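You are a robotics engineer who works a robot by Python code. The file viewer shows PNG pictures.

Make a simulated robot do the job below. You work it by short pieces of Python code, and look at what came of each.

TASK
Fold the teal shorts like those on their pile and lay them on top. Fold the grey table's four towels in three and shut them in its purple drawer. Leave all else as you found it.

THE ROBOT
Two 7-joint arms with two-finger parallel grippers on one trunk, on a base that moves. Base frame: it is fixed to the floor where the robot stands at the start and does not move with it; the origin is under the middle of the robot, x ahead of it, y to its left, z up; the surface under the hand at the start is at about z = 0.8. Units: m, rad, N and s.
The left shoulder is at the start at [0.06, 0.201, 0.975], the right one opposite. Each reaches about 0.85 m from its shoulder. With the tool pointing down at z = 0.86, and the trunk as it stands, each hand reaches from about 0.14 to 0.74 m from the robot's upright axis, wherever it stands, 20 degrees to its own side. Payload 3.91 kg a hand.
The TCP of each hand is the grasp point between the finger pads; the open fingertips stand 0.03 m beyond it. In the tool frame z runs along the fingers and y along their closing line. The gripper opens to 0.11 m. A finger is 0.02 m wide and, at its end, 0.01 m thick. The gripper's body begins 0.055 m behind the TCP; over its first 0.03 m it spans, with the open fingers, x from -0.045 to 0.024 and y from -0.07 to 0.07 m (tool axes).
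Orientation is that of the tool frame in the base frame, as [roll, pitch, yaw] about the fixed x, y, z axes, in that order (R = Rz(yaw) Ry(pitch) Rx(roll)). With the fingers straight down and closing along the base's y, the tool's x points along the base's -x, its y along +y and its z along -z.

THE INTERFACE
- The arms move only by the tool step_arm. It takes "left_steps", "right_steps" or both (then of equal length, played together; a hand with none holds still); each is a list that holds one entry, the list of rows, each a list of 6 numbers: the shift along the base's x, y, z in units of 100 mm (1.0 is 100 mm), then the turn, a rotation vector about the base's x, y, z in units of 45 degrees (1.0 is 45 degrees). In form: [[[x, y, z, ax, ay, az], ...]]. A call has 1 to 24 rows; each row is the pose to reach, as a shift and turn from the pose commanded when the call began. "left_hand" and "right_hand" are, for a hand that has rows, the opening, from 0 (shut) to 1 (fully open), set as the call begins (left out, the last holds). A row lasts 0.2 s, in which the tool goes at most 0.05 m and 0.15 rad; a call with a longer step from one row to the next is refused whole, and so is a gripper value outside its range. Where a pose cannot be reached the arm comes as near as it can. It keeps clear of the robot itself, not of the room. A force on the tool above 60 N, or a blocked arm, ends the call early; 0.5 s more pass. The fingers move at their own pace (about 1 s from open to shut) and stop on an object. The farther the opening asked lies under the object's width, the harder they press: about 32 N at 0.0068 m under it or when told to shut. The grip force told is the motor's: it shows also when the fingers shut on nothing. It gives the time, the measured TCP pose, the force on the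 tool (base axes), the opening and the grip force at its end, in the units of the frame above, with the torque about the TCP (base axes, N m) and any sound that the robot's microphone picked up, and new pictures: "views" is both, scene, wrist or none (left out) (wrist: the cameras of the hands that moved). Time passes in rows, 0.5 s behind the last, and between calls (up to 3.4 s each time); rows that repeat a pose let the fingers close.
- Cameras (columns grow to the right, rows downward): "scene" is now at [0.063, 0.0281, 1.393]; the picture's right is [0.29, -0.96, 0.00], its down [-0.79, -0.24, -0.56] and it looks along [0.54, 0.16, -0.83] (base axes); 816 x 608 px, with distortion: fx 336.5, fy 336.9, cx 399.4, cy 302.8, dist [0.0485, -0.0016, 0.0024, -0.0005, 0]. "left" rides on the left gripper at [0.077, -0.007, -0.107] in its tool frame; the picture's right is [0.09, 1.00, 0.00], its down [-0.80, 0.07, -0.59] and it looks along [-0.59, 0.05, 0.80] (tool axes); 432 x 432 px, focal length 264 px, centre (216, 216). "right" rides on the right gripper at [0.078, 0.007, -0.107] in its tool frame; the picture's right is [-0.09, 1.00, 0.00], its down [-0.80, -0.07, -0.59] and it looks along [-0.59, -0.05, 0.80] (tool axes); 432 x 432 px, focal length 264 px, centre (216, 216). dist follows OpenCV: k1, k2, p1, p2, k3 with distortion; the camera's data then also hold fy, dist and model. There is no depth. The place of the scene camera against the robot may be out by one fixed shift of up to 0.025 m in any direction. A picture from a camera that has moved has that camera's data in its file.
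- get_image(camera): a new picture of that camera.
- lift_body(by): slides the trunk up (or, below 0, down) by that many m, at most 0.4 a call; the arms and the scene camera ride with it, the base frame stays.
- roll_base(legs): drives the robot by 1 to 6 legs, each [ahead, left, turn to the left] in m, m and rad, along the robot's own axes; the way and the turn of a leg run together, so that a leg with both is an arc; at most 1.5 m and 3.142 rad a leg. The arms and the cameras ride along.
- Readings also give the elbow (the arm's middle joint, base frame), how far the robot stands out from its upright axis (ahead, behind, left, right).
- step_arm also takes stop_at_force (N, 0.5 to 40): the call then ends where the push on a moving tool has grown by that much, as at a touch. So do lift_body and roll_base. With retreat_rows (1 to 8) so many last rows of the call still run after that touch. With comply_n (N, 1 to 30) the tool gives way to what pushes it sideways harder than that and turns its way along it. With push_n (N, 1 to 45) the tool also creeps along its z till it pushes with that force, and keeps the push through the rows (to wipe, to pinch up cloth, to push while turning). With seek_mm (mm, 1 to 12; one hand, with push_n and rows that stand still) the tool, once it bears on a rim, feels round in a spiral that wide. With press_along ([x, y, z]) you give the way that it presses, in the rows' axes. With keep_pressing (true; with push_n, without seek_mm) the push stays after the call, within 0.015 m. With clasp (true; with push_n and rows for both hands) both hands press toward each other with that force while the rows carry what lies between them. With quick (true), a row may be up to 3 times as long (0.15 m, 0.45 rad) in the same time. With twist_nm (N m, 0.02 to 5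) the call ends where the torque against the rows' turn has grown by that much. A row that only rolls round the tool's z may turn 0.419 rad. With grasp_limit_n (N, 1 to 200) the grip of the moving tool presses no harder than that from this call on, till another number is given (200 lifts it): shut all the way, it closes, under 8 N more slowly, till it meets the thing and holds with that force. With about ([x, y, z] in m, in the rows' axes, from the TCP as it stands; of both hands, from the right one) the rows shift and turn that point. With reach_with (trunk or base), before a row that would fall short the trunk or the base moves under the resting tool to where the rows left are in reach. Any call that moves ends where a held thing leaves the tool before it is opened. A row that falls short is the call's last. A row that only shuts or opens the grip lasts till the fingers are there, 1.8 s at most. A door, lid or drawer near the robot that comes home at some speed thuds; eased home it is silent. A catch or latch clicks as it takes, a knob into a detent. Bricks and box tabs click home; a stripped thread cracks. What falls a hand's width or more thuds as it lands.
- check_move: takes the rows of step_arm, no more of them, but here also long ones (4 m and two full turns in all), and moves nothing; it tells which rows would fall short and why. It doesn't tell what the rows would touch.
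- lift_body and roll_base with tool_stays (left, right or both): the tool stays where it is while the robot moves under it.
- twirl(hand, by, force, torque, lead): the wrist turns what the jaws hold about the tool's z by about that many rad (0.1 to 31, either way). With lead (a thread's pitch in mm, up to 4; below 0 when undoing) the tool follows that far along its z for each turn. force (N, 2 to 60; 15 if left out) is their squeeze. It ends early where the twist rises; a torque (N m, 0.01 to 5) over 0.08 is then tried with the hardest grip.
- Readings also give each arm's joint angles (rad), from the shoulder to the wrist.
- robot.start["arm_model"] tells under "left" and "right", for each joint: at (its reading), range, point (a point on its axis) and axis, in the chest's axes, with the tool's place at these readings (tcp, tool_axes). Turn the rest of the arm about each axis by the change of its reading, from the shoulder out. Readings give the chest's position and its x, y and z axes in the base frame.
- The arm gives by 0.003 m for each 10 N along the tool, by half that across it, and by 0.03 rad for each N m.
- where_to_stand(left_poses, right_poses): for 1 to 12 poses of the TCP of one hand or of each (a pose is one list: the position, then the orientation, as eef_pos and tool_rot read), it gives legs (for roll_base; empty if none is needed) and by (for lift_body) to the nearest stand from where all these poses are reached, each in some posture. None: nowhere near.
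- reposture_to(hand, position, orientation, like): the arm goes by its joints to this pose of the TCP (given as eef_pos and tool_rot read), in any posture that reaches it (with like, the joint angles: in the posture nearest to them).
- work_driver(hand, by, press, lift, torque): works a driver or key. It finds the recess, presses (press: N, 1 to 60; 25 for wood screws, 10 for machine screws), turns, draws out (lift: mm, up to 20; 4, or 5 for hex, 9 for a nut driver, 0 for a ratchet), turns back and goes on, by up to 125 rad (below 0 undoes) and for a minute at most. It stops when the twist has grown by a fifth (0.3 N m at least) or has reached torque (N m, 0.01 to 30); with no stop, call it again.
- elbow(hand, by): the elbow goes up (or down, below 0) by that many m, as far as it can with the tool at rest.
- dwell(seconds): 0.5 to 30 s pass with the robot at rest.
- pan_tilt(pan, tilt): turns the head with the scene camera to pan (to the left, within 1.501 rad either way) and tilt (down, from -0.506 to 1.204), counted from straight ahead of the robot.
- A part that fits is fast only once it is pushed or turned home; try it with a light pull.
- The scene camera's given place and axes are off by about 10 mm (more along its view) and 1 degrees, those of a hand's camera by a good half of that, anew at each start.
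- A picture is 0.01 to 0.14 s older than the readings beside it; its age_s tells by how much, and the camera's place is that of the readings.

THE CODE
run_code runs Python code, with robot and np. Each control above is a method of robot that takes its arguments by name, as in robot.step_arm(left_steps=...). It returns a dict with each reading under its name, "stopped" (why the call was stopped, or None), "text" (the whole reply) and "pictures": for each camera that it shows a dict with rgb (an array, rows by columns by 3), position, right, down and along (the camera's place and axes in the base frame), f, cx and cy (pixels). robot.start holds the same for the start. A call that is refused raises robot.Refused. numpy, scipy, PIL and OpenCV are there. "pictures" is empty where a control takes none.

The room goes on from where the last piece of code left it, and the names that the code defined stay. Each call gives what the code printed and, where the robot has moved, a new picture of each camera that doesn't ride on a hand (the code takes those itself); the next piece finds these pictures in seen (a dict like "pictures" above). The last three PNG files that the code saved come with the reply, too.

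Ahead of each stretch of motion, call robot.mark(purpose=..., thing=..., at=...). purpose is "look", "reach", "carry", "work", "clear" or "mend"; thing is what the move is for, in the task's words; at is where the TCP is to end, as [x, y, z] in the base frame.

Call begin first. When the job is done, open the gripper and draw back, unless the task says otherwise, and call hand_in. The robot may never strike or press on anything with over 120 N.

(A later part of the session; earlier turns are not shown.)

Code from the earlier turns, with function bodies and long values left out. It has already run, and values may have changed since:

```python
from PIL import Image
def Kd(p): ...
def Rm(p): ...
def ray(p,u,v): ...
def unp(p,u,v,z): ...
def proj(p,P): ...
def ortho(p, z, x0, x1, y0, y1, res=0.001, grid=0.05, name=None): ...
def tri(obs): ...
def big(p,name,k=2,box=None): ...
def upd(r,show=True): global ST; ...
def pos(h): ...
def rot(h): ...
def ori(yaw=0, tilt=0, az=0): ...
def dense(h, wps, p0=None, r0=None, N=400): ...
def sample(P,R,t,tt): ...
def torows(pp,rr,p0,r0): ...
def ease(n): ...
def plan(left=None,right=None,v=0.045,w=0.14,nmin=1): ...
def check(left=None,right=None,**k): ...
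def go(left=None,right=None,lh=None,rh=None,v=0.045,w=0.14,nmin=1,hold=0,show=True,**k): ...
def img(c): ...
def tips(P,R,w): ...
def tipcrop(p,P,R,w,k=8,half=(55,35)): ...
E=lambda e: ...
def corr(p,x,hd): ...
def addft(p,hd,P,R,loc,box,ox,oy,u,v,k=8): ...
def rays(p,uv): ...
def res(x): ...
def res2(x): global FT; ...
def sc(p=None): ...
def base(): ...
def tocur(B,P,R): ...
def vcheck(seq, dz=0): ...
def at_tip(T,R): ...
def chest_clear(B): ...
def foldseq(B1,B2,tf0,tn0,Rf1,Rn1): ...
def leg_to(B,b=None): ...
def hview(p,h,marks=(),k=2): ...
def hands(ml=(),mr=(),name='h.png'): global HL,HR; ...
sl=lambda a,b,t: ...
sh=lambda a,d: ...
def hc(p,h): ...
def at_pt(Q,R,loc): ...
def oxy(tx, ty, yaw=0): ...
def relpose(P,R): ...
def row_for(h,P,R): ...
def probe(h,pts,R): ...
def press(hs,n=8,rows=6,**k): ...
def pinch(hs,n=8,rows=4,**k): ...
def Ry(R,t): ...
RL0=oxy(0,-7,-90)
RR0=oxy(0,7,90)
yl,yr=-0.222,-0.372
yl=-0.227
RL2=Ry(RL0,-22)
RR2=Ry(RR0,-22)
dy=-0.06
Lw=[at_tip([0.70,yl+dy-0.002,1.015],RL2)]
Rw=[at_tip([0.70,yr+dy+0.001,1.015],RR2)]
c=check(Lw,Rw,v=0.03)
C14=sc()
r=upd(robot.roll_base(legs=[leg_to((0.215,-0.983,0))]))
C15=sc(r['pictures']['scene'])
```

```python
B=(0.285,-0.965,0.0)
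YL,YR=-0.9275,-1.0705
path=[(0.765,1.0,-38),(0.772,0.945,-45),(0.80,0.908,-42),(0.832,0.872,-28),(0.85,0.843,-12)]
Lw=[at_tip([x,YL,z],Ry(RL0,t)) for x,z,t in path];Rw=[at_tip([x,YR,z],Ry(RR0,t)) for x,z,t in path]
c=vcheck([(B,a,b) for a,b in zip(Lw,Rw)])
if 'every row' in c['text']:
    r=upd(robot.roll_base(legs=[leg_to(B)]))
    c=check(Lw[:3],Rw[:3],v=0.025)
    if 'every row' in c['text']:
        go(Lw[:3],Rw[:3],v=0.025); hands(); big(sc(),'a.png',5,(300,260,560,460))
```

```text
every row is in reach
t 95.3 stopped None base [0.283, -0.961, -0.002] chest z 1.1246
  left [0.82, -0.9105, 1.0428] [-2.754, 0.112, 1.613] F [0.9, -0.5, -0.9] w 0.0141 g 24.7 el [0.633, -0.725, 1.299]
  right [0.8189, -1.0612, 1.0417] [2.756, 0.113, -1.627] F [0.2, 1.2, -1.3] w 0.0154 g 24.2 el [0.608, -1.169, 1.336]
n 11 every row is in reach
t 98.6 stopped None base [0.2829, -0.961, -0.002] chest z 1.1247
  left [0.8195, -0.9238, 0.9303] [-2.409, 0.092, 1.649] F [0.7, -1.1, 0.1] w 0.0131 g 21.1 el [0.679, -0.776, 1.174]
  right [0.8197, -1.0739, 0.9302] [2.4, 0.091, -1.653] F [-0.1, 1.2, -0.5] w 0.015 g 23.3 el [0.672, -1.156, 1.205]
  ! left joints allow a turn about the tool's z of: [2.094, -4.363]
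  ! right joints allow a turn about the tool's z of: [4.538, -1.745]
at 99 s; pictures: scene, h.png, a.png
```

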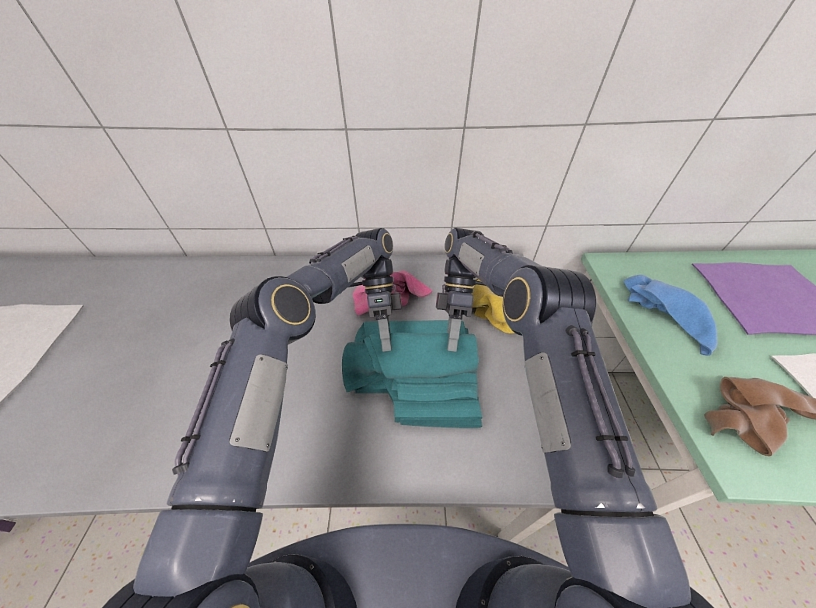

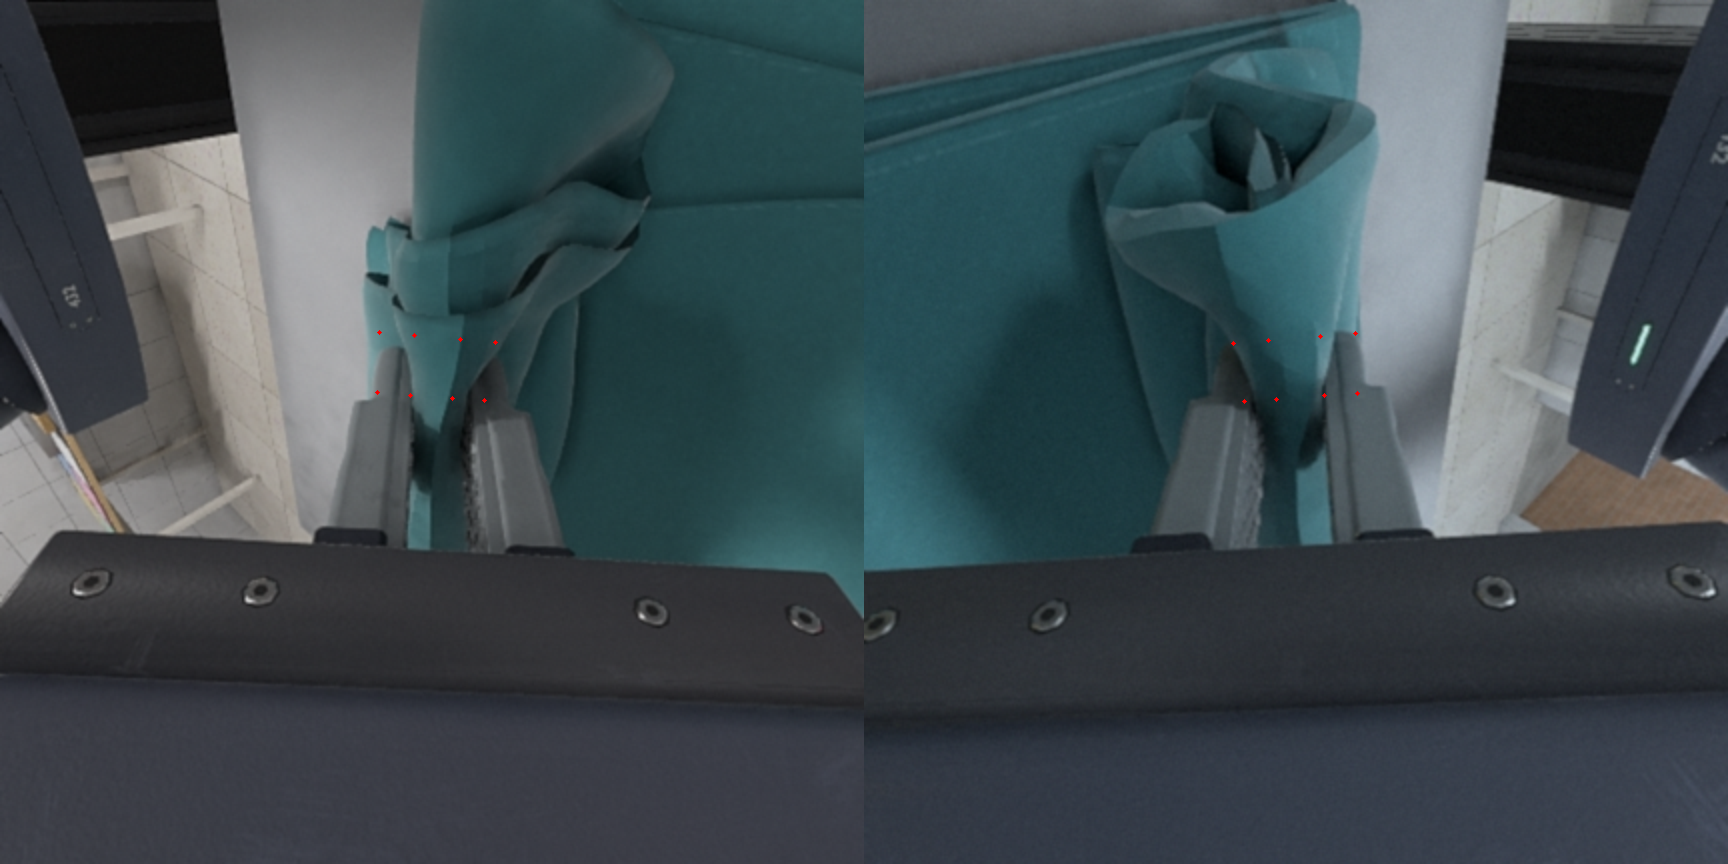

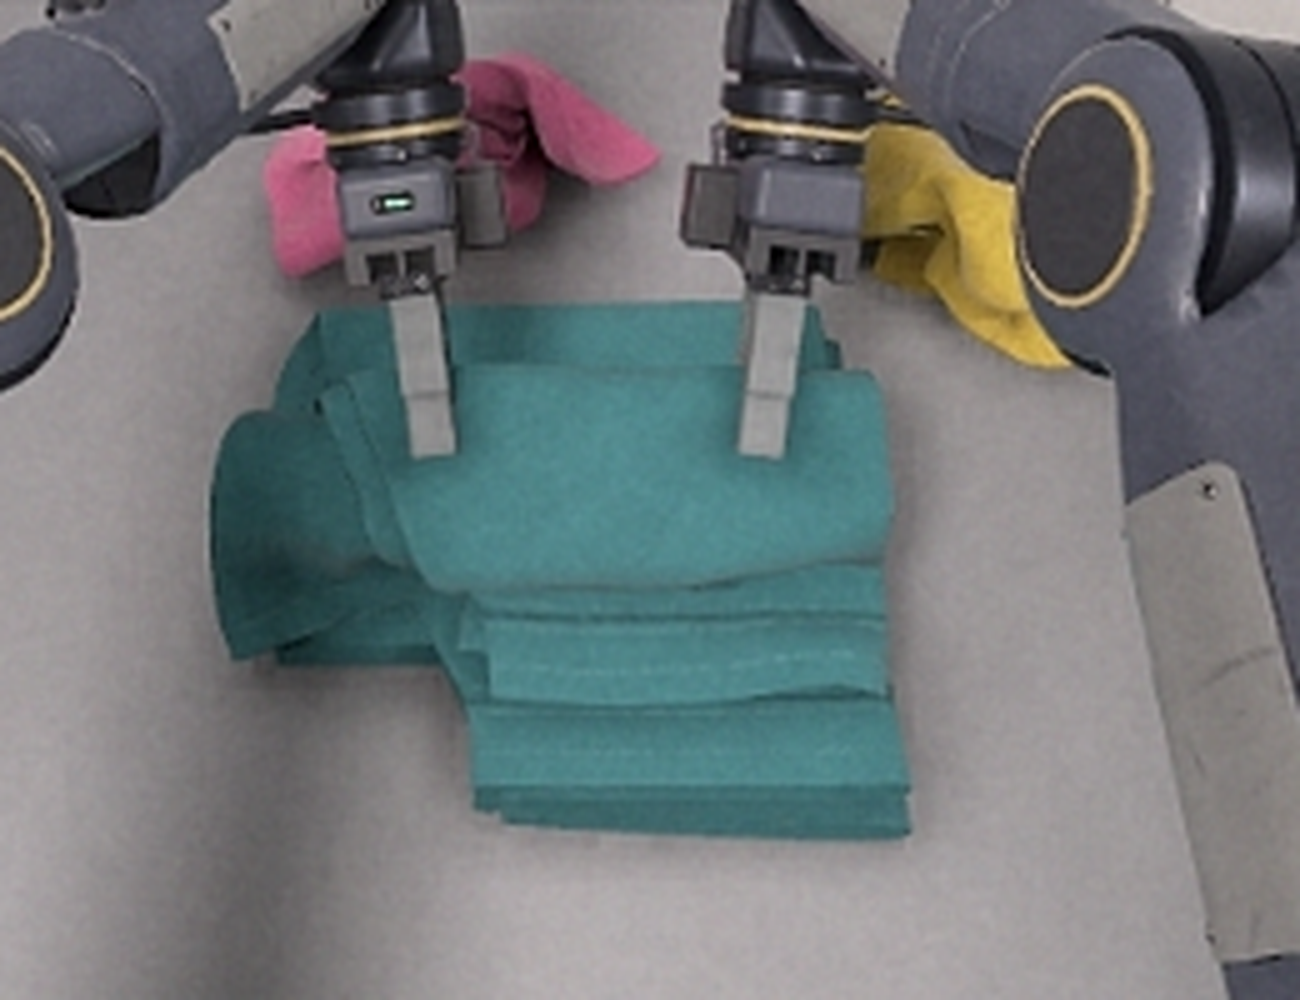

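```python
C16=sc()
a=ortho(C16,0.828,0.6,1.0,-1.2,-0.78,res=0.0007);b=ortho(hc(HR,'right'),0.828,0.6,1.0,-1.2,-0.78,res=0.0007);c=ortho(hc(HL,'left'),0.828,0.6,1.0,-1.2,-0.78,res=0.0007)
Image.fromarray(np.hstack([a,b,c])).save('o.png')
```

```text
at 99 s; pictures: o.png
```

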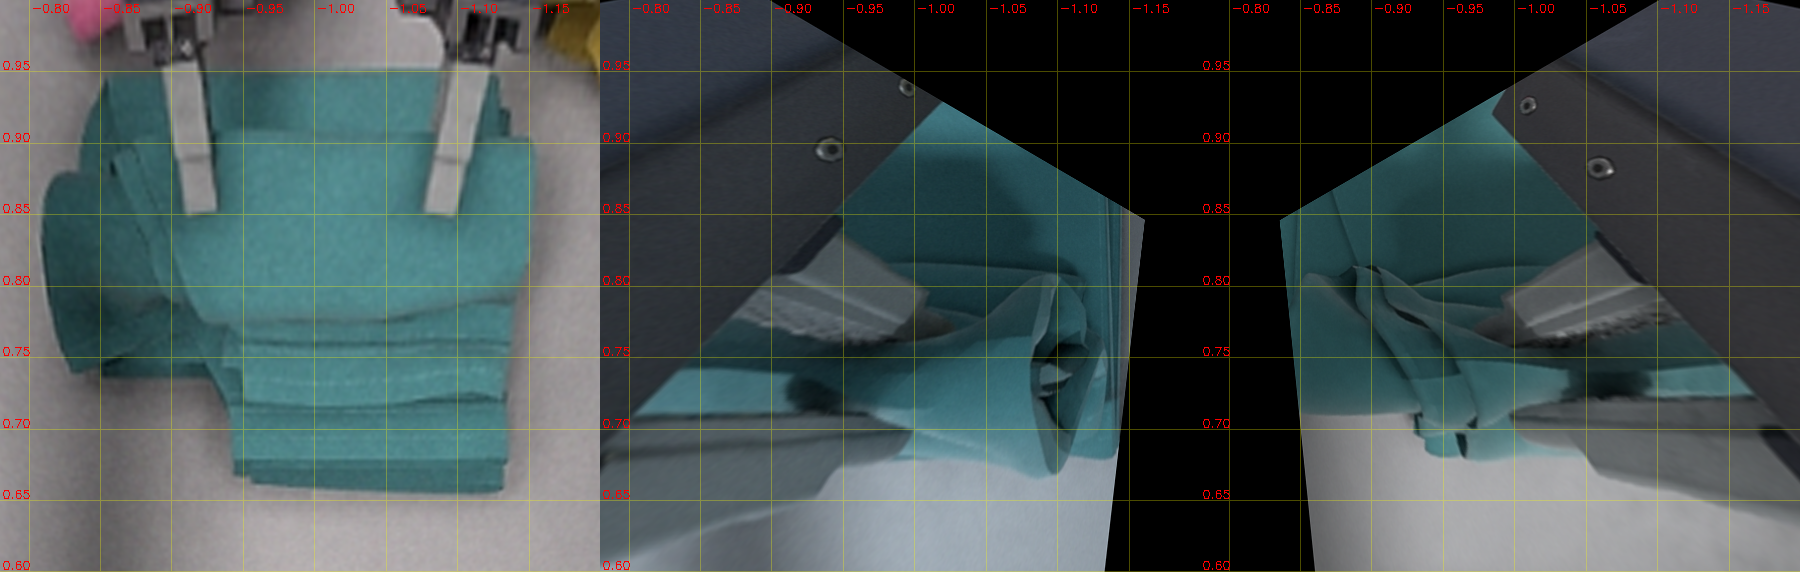

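```python
path=[(0.765,0.985,-38),(0.70,1.005,-36),(0.665,0.99,-36),(0.685,0.958,-40),(0.72,0.942,-42),(0.757,0.927,-42)]
Lw=[at_tip([x,YL,z],Ry(RL0,t)) for x,z,t in path];Rw=[at_tip([x,YR,z],Ry(RR0,t)) for x,z,t in path]
c=check(Lw,Rw,v=0.025)
if 'every row' in c['text']:
    robot.mark(purpose='mend',thing='the folded teal shorts',at=list(map(float,Lw[-1][0])))
    go(Lw,Rw,v=0.025); hands(); C16=sc(); big(C16,'a.png',5,(300,260,560,460))
    a=ortho(C16,0.828,0.55,1.0,-1.2,-0.78,res=0.0007);b=ortho(hc(HR,'right'),0.828,0.55,1.0,-1.2,-0.78,res=0.0007);c=ortho(hc(HL,'left'),0.828,0.55,1.0,-1.2,-0.78,res=0.0007)
    Image.fromarray(np.hstack([a,b,c])).save('o.png')
```

```text
n 17 every row is in reach
t 102.5 stopped None base [0.2829, -0.961, -0.002] chest z 1.1245
  left [0.7767, -0.9243, 0.9492] [-2.402, 0.093, 1.653] F [0.6, -0.9, -0.3] w 0.0131 g 21.1 el [0.668, -0.7431, 1.223]
  right [0.7755, -1.0743, 0.9491] [2.41, 0.094, -1.651] F [-0.4, 0.7, -0.7] w 0.015 g 23.4 el [0.651, -1.171, 1.266]
  ! left joints allow a turn about the tool's z of: [2.269, -4.538]
  ! right joints allow a turn about the tool's z of: [4.887, -1.92]
at 103 s; pictures: scene, h.png, a.png, o.png
```

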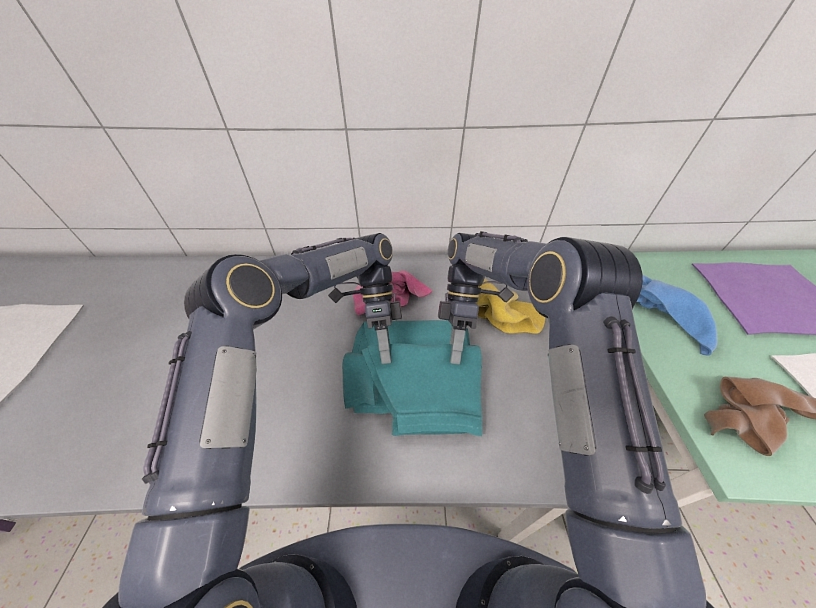

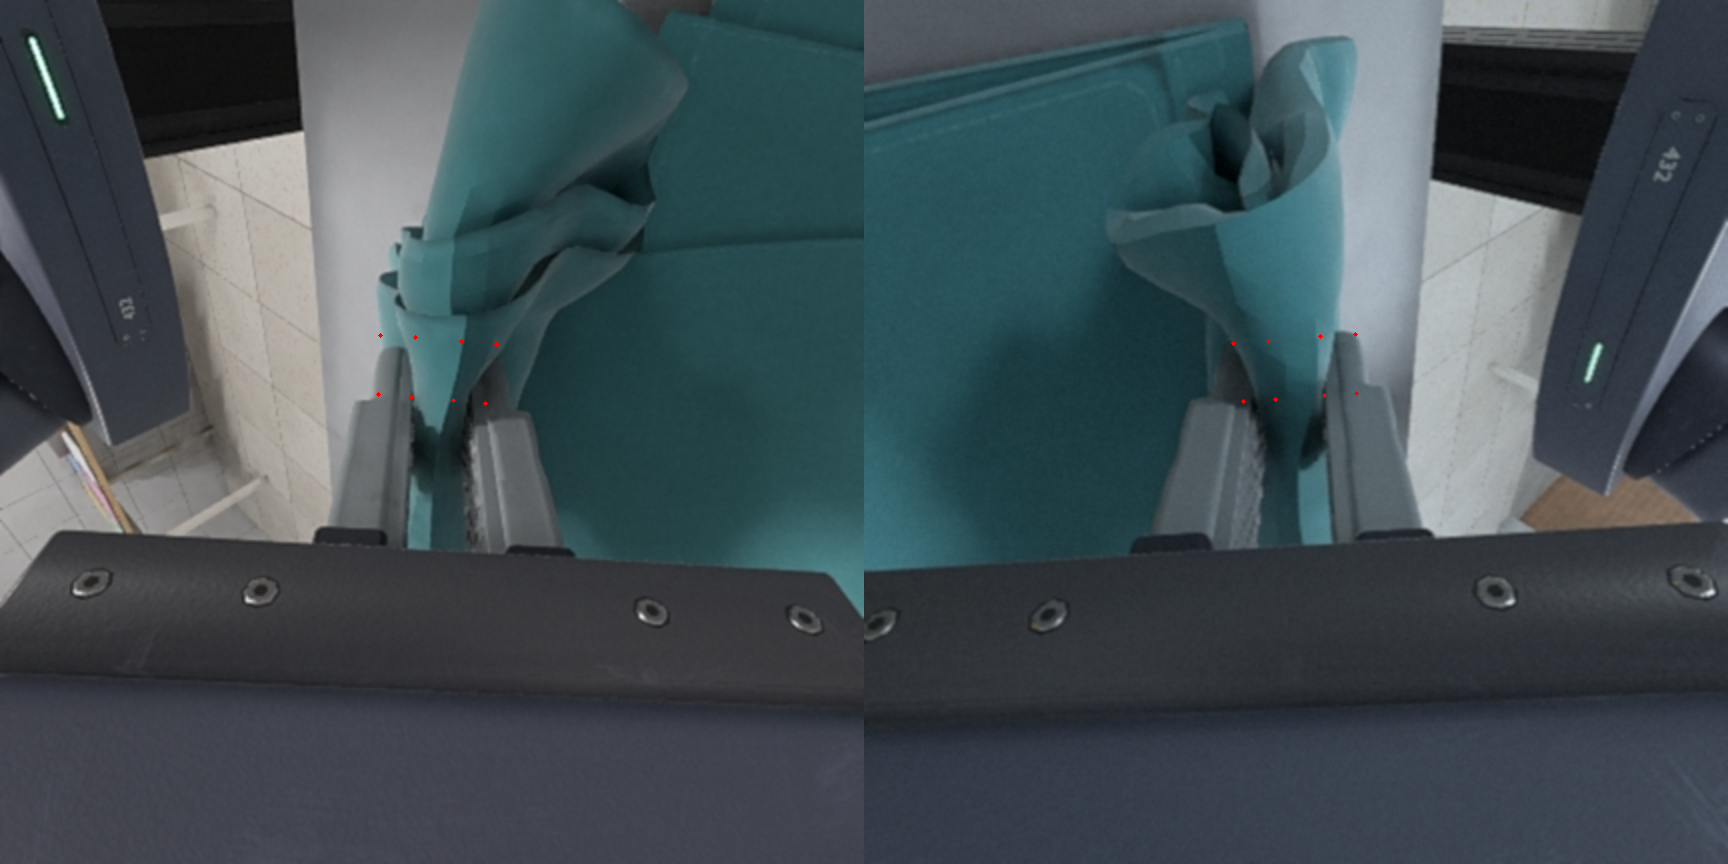

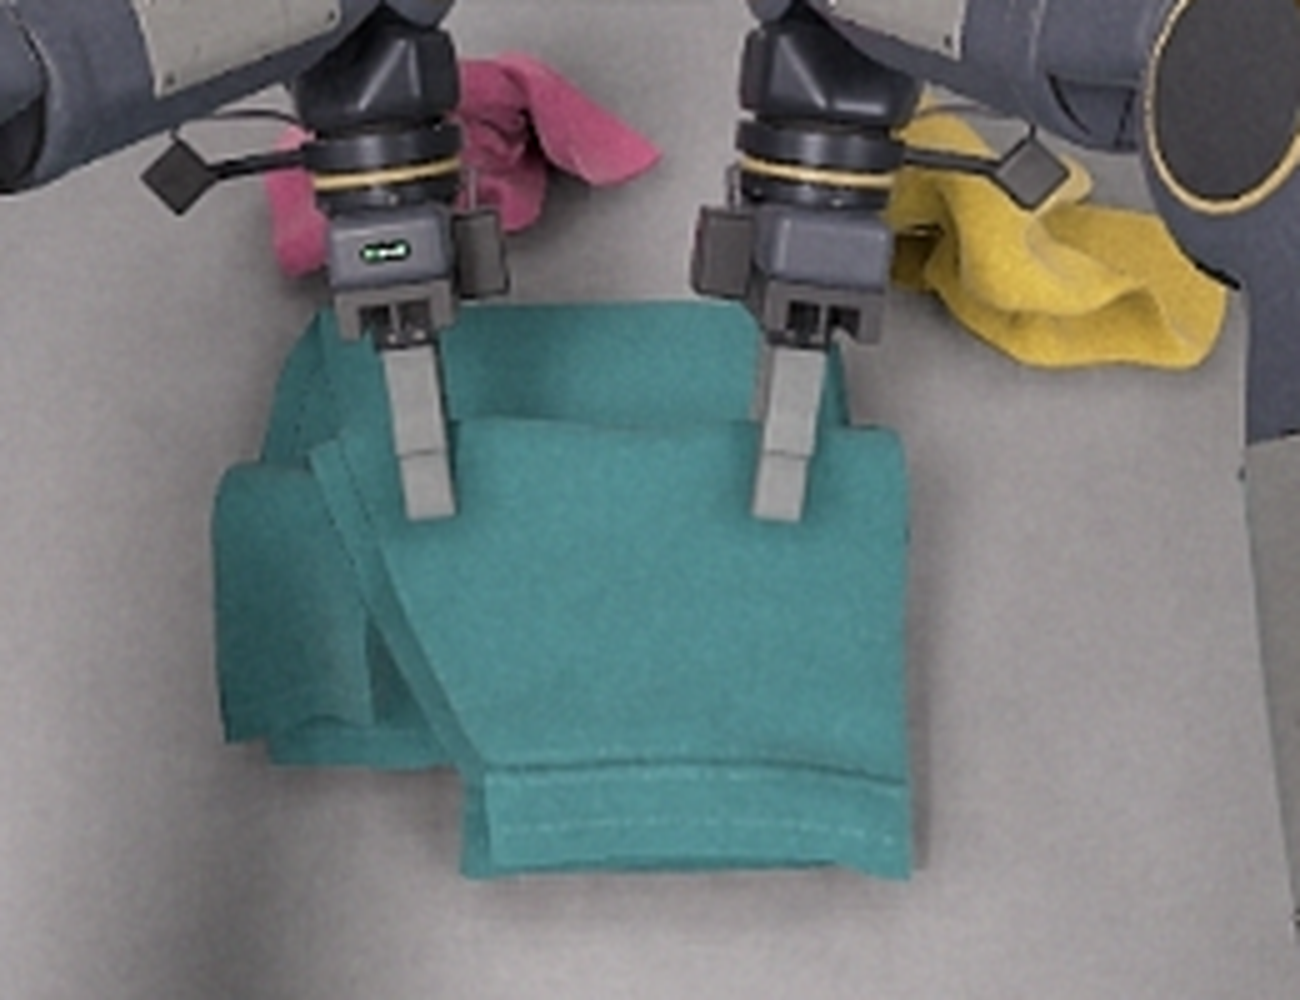

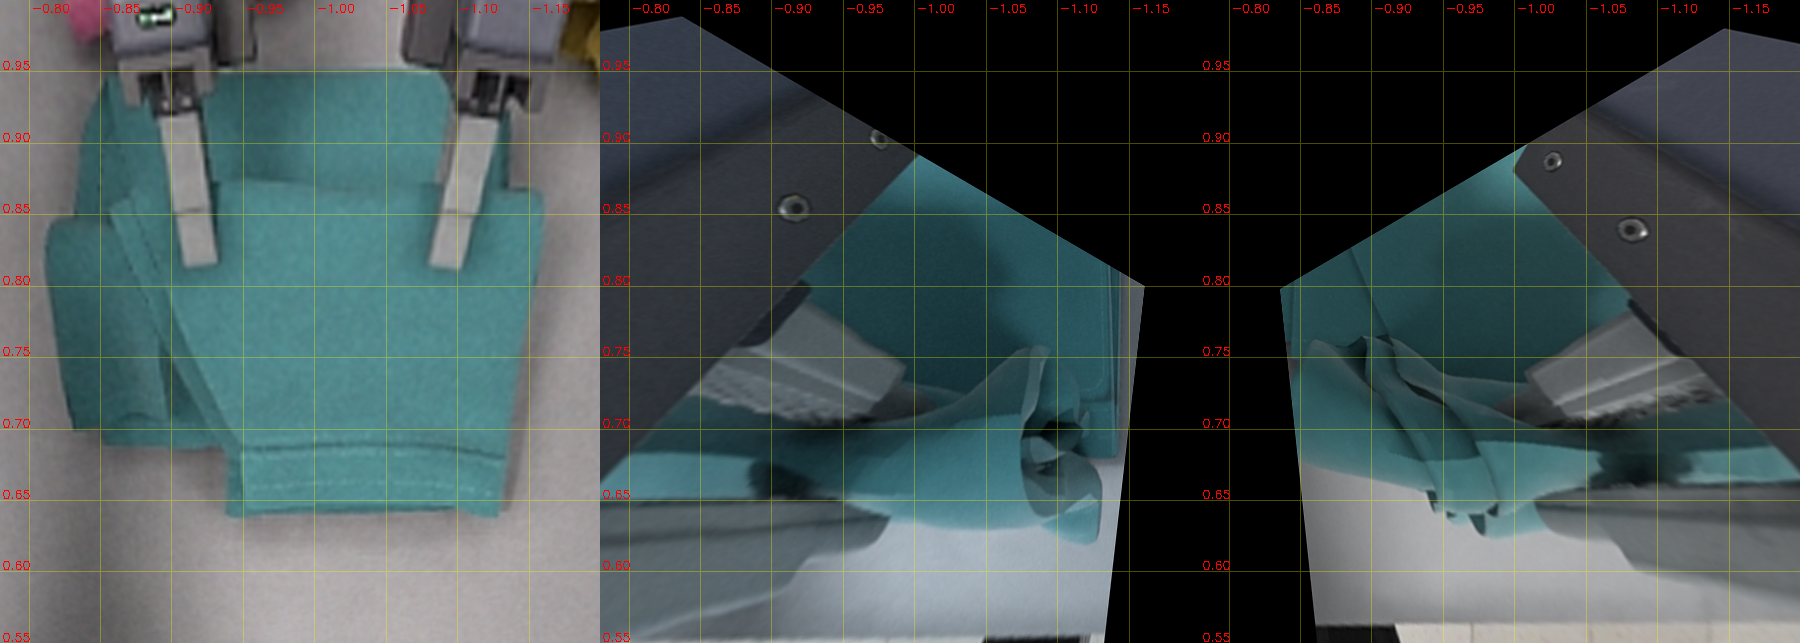

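```python
path=[(0.795,0.908,-38),(0.83,0.875,-26),(0.85,0.845,-10)]
Lw=[at_tip([x,YL-0.003,z],Ry(RL0,t)) for x,z,t in path];Rw=[at_tip([x,YR-0.003,z],Ry(RR0,t)) for x,z,t in path]
c=check(Lw,Rw,v=0.02)
if 'every row' in c['text']:
    robot.mark(purpose='carry',thing='the folded teal shorts',at=list(map(float,Lw[-1][0])))
    go(Lw,Rw,v=0.02); hands(); C16=sc(); big(C16,'a.png',5,(300,260,560,460))
    ortho(C16,0.835,0.55,1.0,-1.2,-0.78,res=0.0005,name='o.png')
```

```text
n 11 every row is in reach
t 105.6 stopped None base [0.2829, -0.961, -0.002] chest z 1.1251
  left [0.854, -0.9268, 0.8807] [-2.95, 0.124, 1.597] F [-3.1, -0.8, 15.3] w 0.0144 g 25.6 el [0.666, -0.746, 1.23]
  right [0.8556, -1.0763, 0.8813] [2.955, 0.122, -1.595] F [-2.1, 1.8, 15.9] w 0.0157 g 24.7 el [0.65, -1.166, 1.268]
  ! left joints allow a turn about the tool's z of: [2.094, -4.712]
  ! right joints allow a turn about the tool's z of: [4.887, -1.92]
at 106 s; pictures: scene, h.png, a.png, o.png
```

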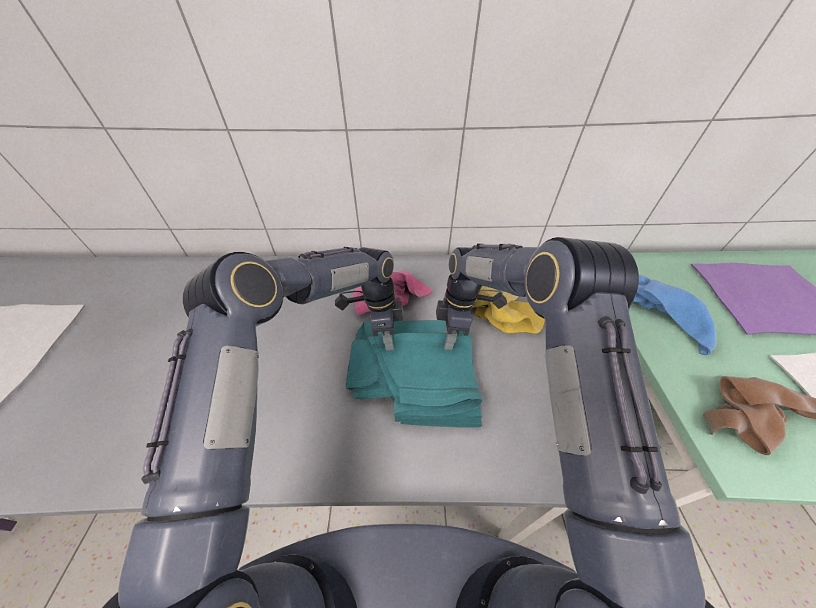

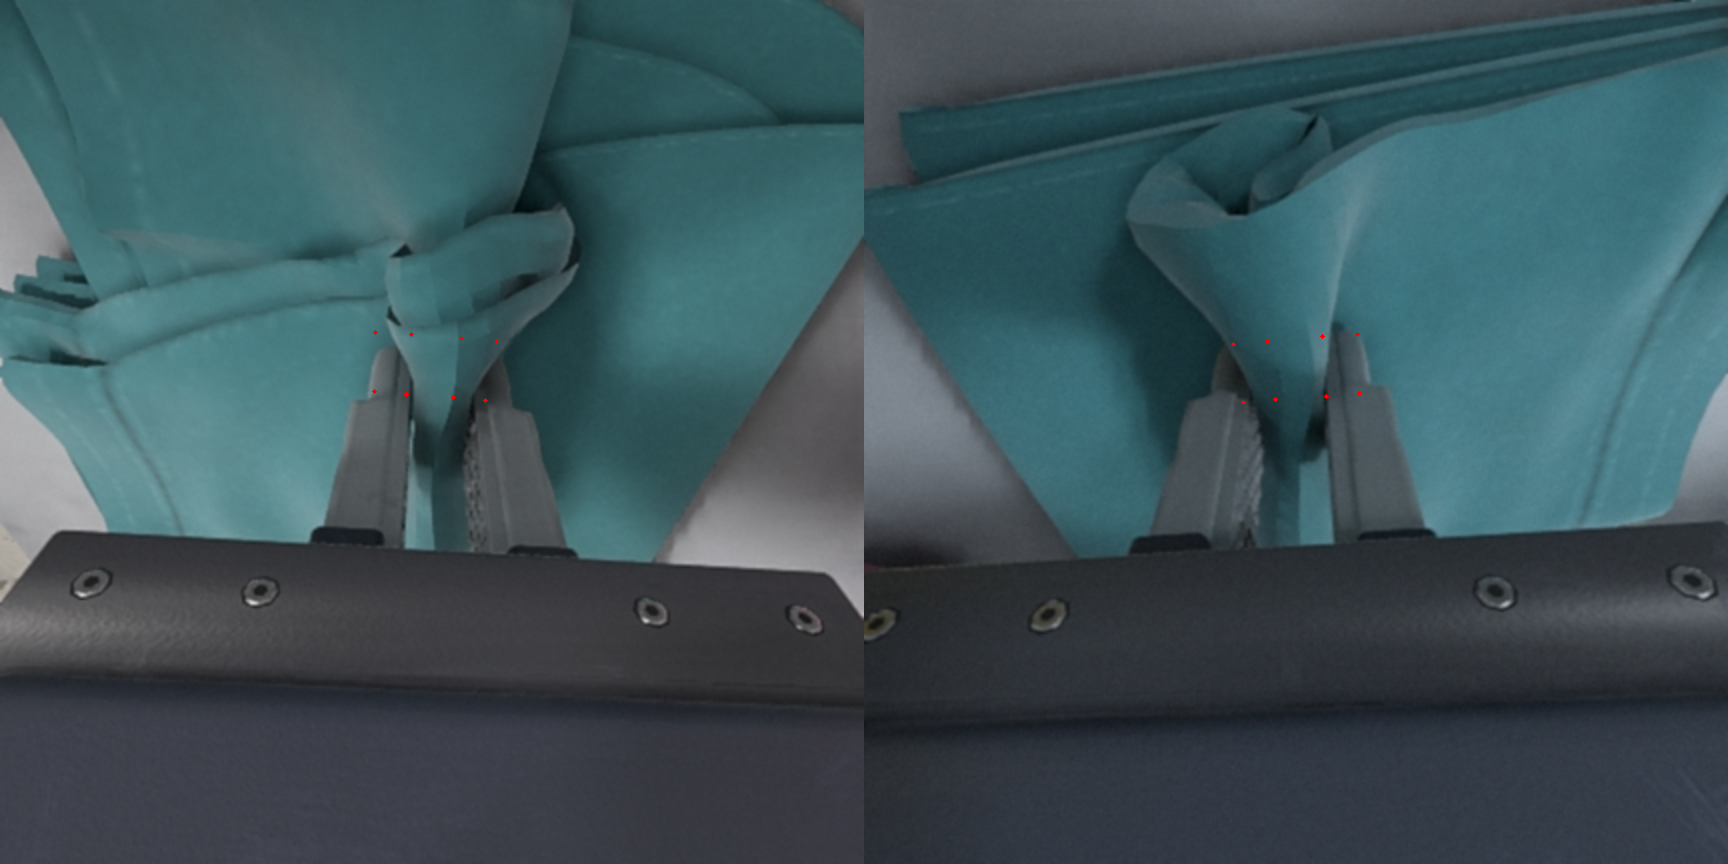

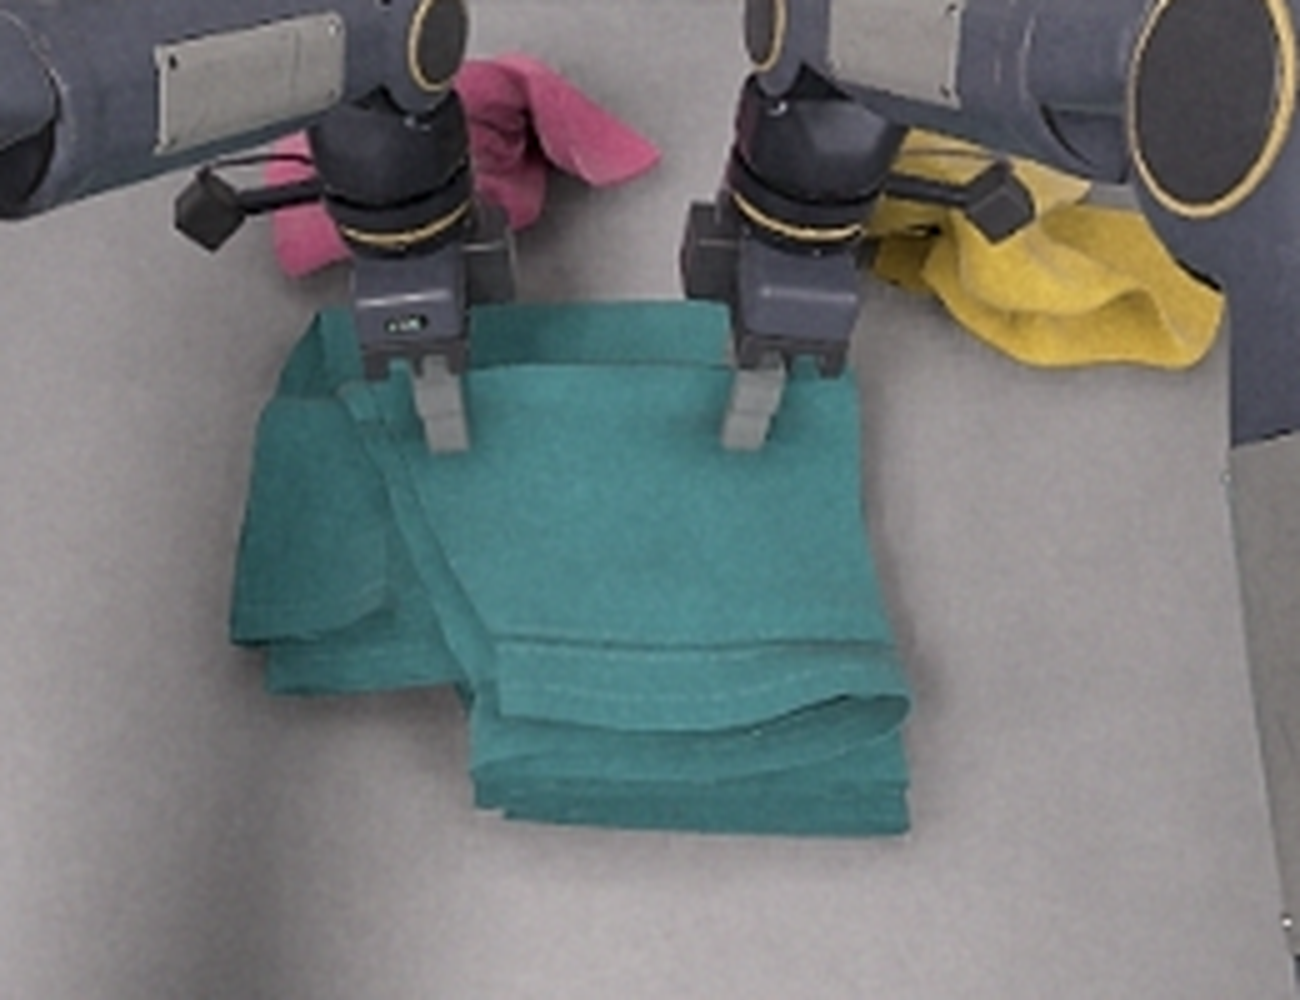

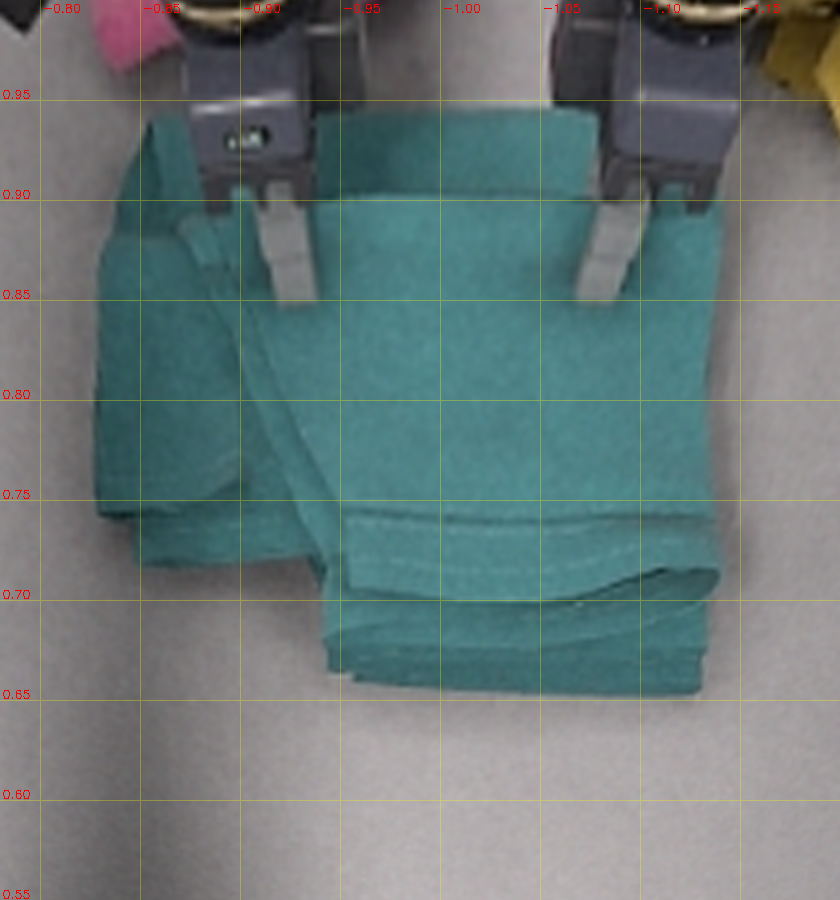

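```python
def enh(p,box,k=5,g=0.6):
    a=np.array(Image.fromarray(p['rgb']).crop(box).resize((int((box[2]-box[0])*k),int((box[3]-box[1])*k)),Image.BICUBIC)).astype(float)
    lo,hi=np.percentile(a,0.5),np.percentile(a,99.5)
    return (np.clip((a-lo)/(hi-lo),0,1)**g*255).astype(np.uint8)
Image.fromarray(np.hstack([enh(HL,(160,40,330,240)),enh(HR,(100,40,270,240))])).save('a.png')
```

```text
at 106 s; pictures: a.png
```

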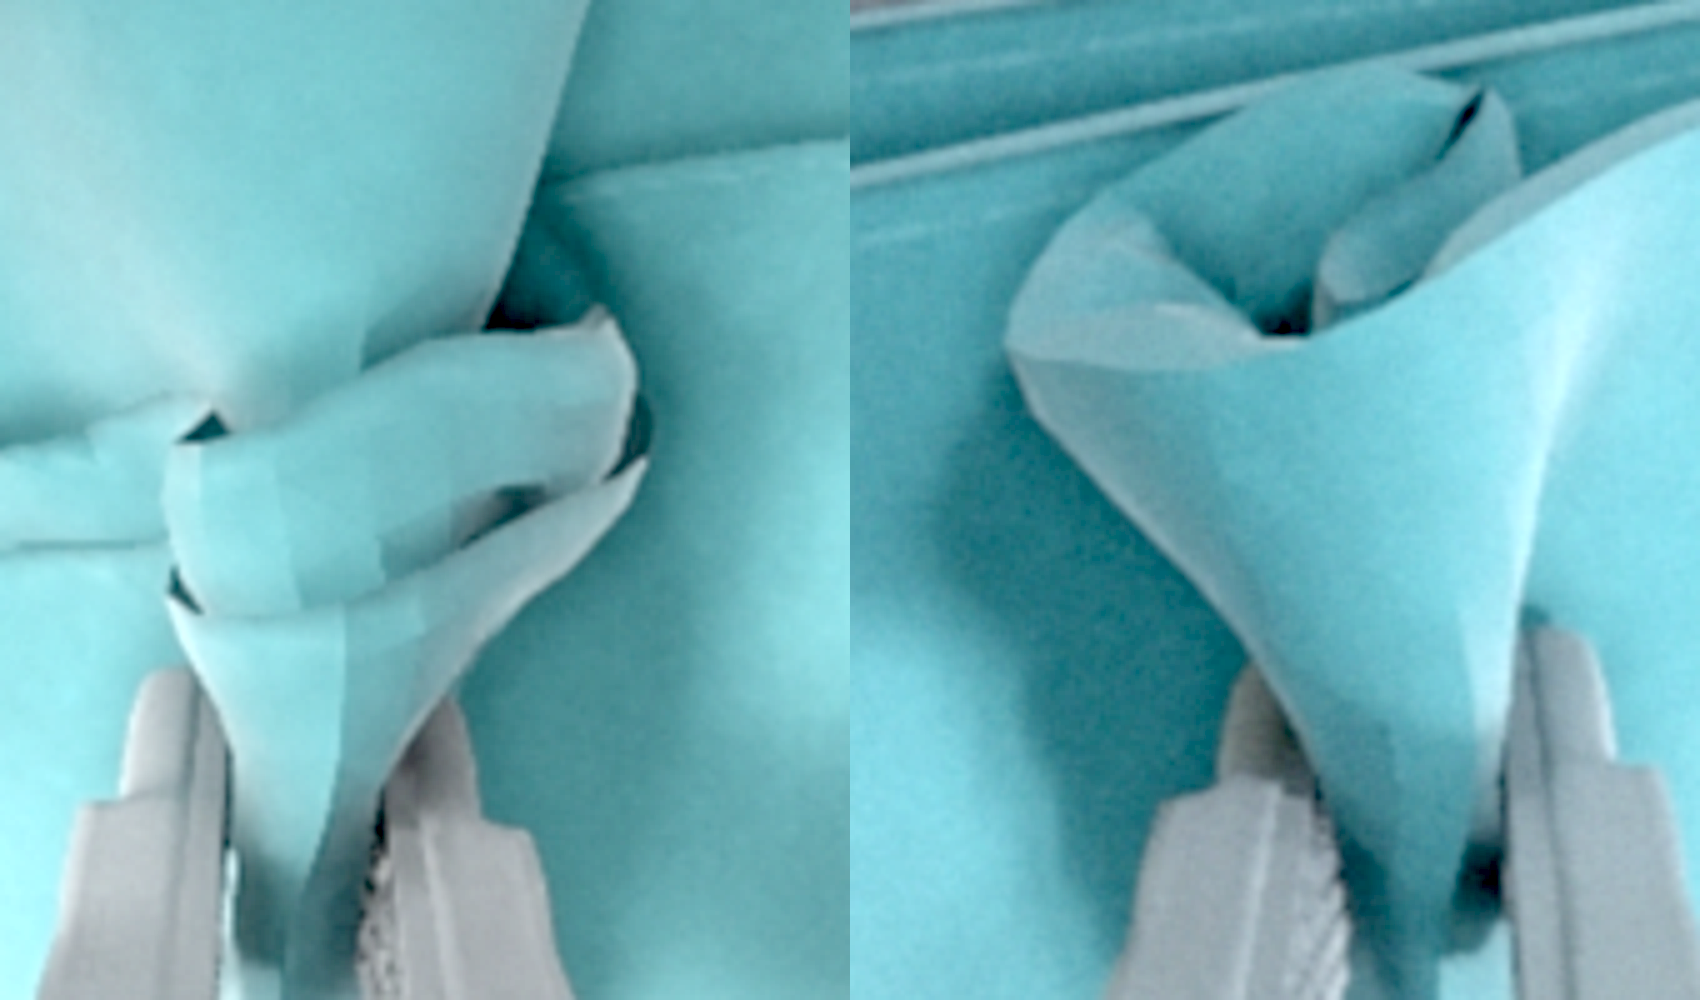

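```python
path=[(0.846,0.875,0),(0.842,0.885,20),(0.848,0.872,38)]
Lw=[at_tip([x,YL-0.003,z],Ry(RL0,t)) for x,z,t in path];Rw=[at_tip([x,YR-0.003,z],Ry(RR0,t)) for x,z,t in path]
c=check(Lw,Rw,v=0.02)
if 'every row' in c['text']:
    robot.mark(purpose='mend',thing='the folded teal shorts',at=list(map(float,Lw[-1][0])))
    go(Lw,Rw,v=0.02); hands(); C16=sc(); big(C16,'a.png',5,(300,260,560,460))
```

```text
n 8 every row is in reach
t 108.0 stopped None base [0.2829, -0.961, -0.002] chest z 1.1248
  left [0.8303, -0.9278, 0.8894] [2.464, 0.094, 1.496] F [-0.4, -1.2, -1.6] w 0.0112 g 31.9 el [0.532, -0.984, 1.299]
  right [0.8297, -1.0789, 0.8895] [-2.471, 0.096, -1.496] F [-0.3, 1.6, -1.0] w 0.0141 g 19.8 el [0.594, -1.105, 1.344]
  ! left joints allow a turn about the tool's z of: [0.175, -6.283]
  ! right joints allow a turn about the tool's z of: [6.283, -0.175]
at 108 s; pictures: scene, h.png, a.png
```

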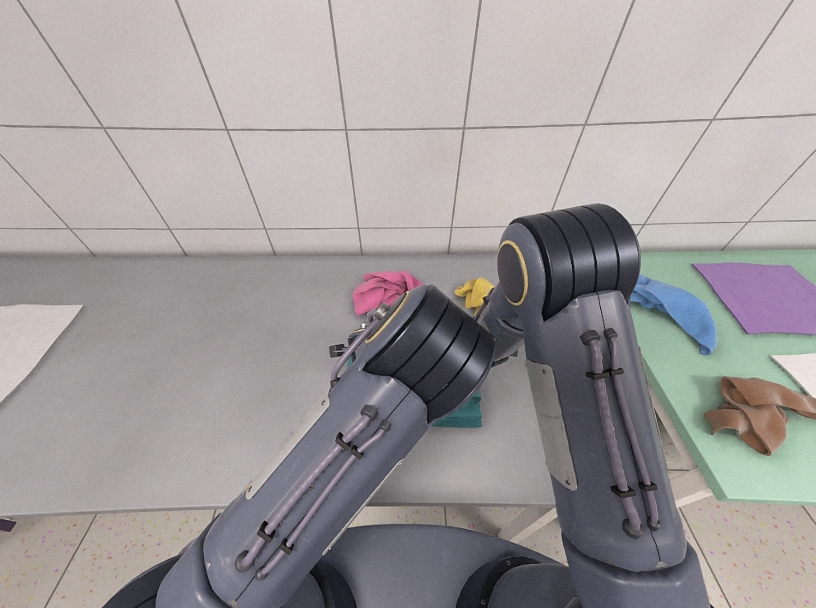

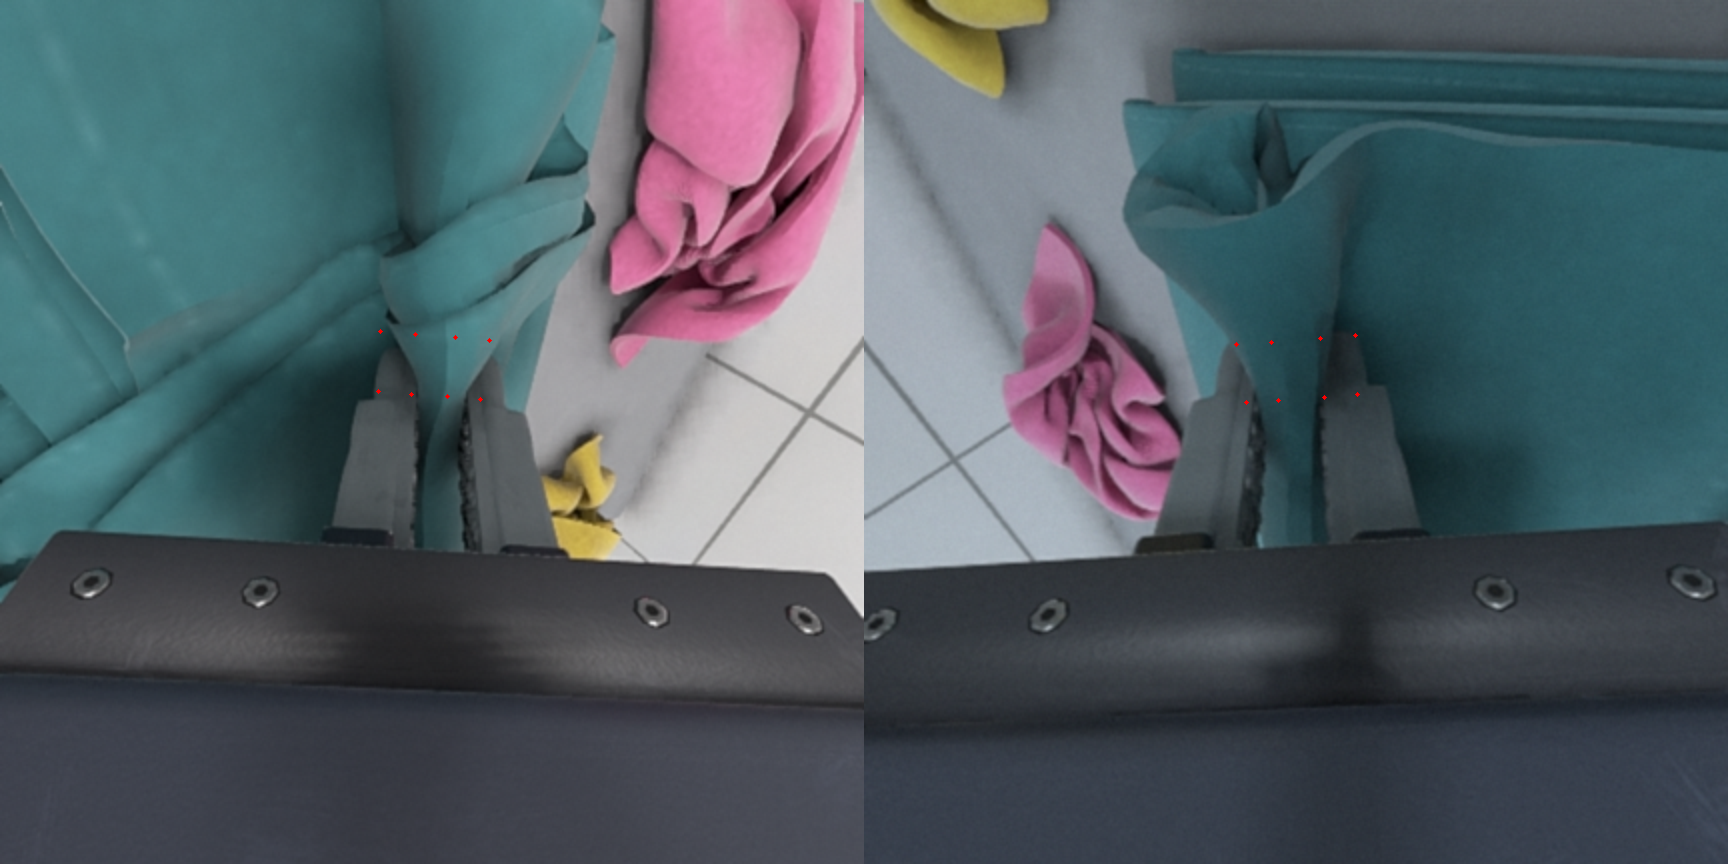

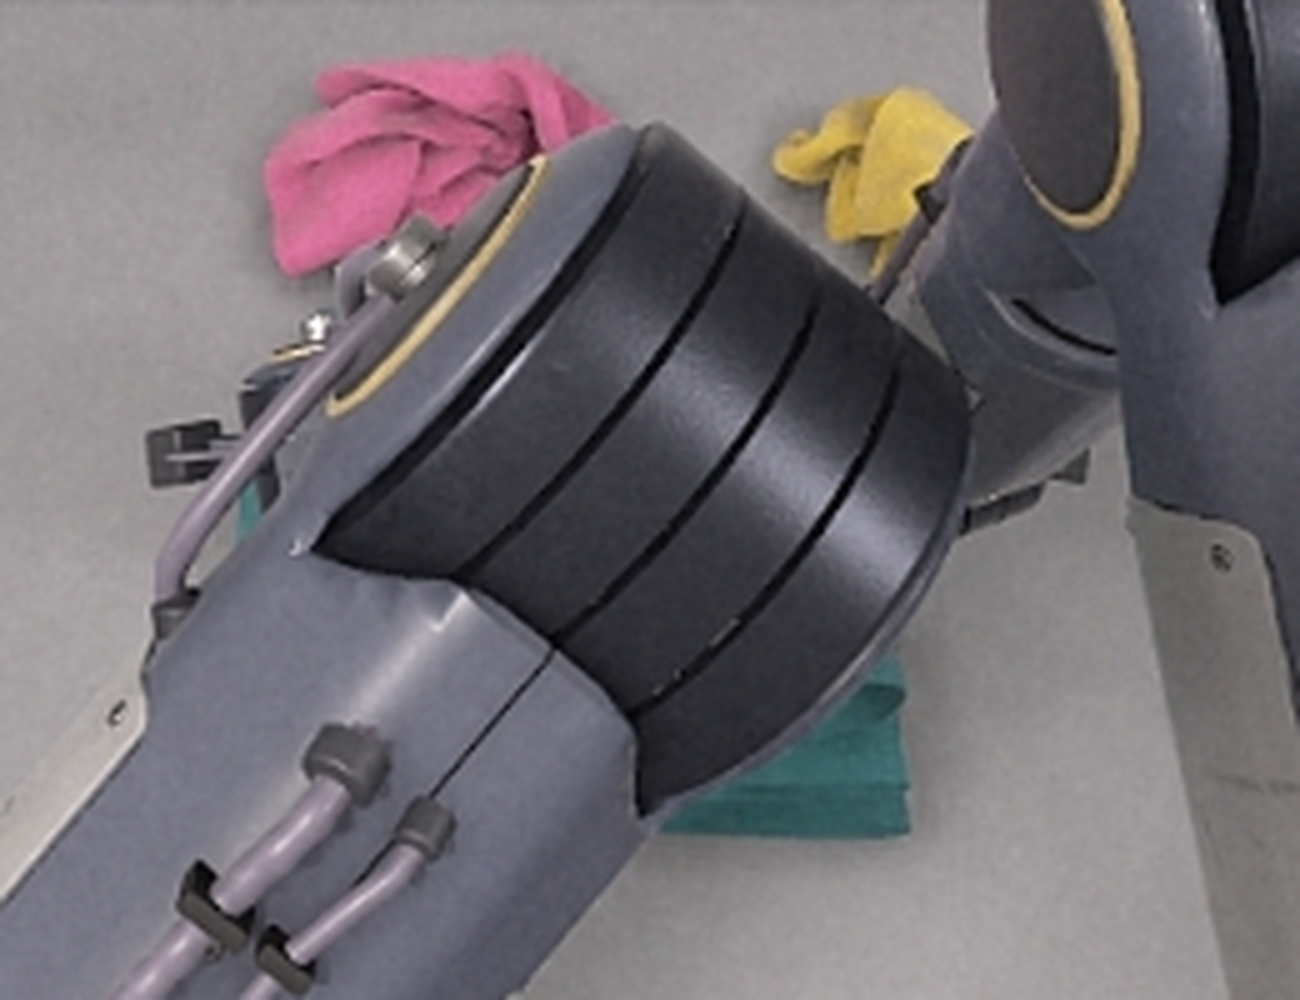

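```python
robot.mark(purpose='clear',thing='the folded teal shorts',at=[0.78,-0.72,0.98])
Lw=[at_tip([0.852,YL-0.003,0.874],Ry(RL0,32))];Rw=[at_tip([0.852,YR-0.003,0.874],Ry(RR0,32))]
go(Lw,Rw,lh=0.6,rh=0.6,nmin=3); hands()
```

```text
t 110.2 stopped None base [0.2829, -0.961, -0.002] chest z 1.1247
  left [0.8361, -0.9239, 0.8996] [2.576, 0.098, 1.51] F [-0.3, 0.3, -0.7] w 0.0659 g 0.1 el [0.563, -0.906, 1.34]
  right [0.8366, -1.0771, 0.8987] [-2.573, 0.103, -1.506] F [-0.1, 0.2, -0.3] w 0.0659 g 0.0 el [0.591, -1.125, 1.352]
  ! left joints allow a turn about the tool's z of: [2.094, -6.283]
  ! right joints allow a turn about the tool's z of: [6.283, -2.094]
at 110 s; pictures: scene, h.png
```

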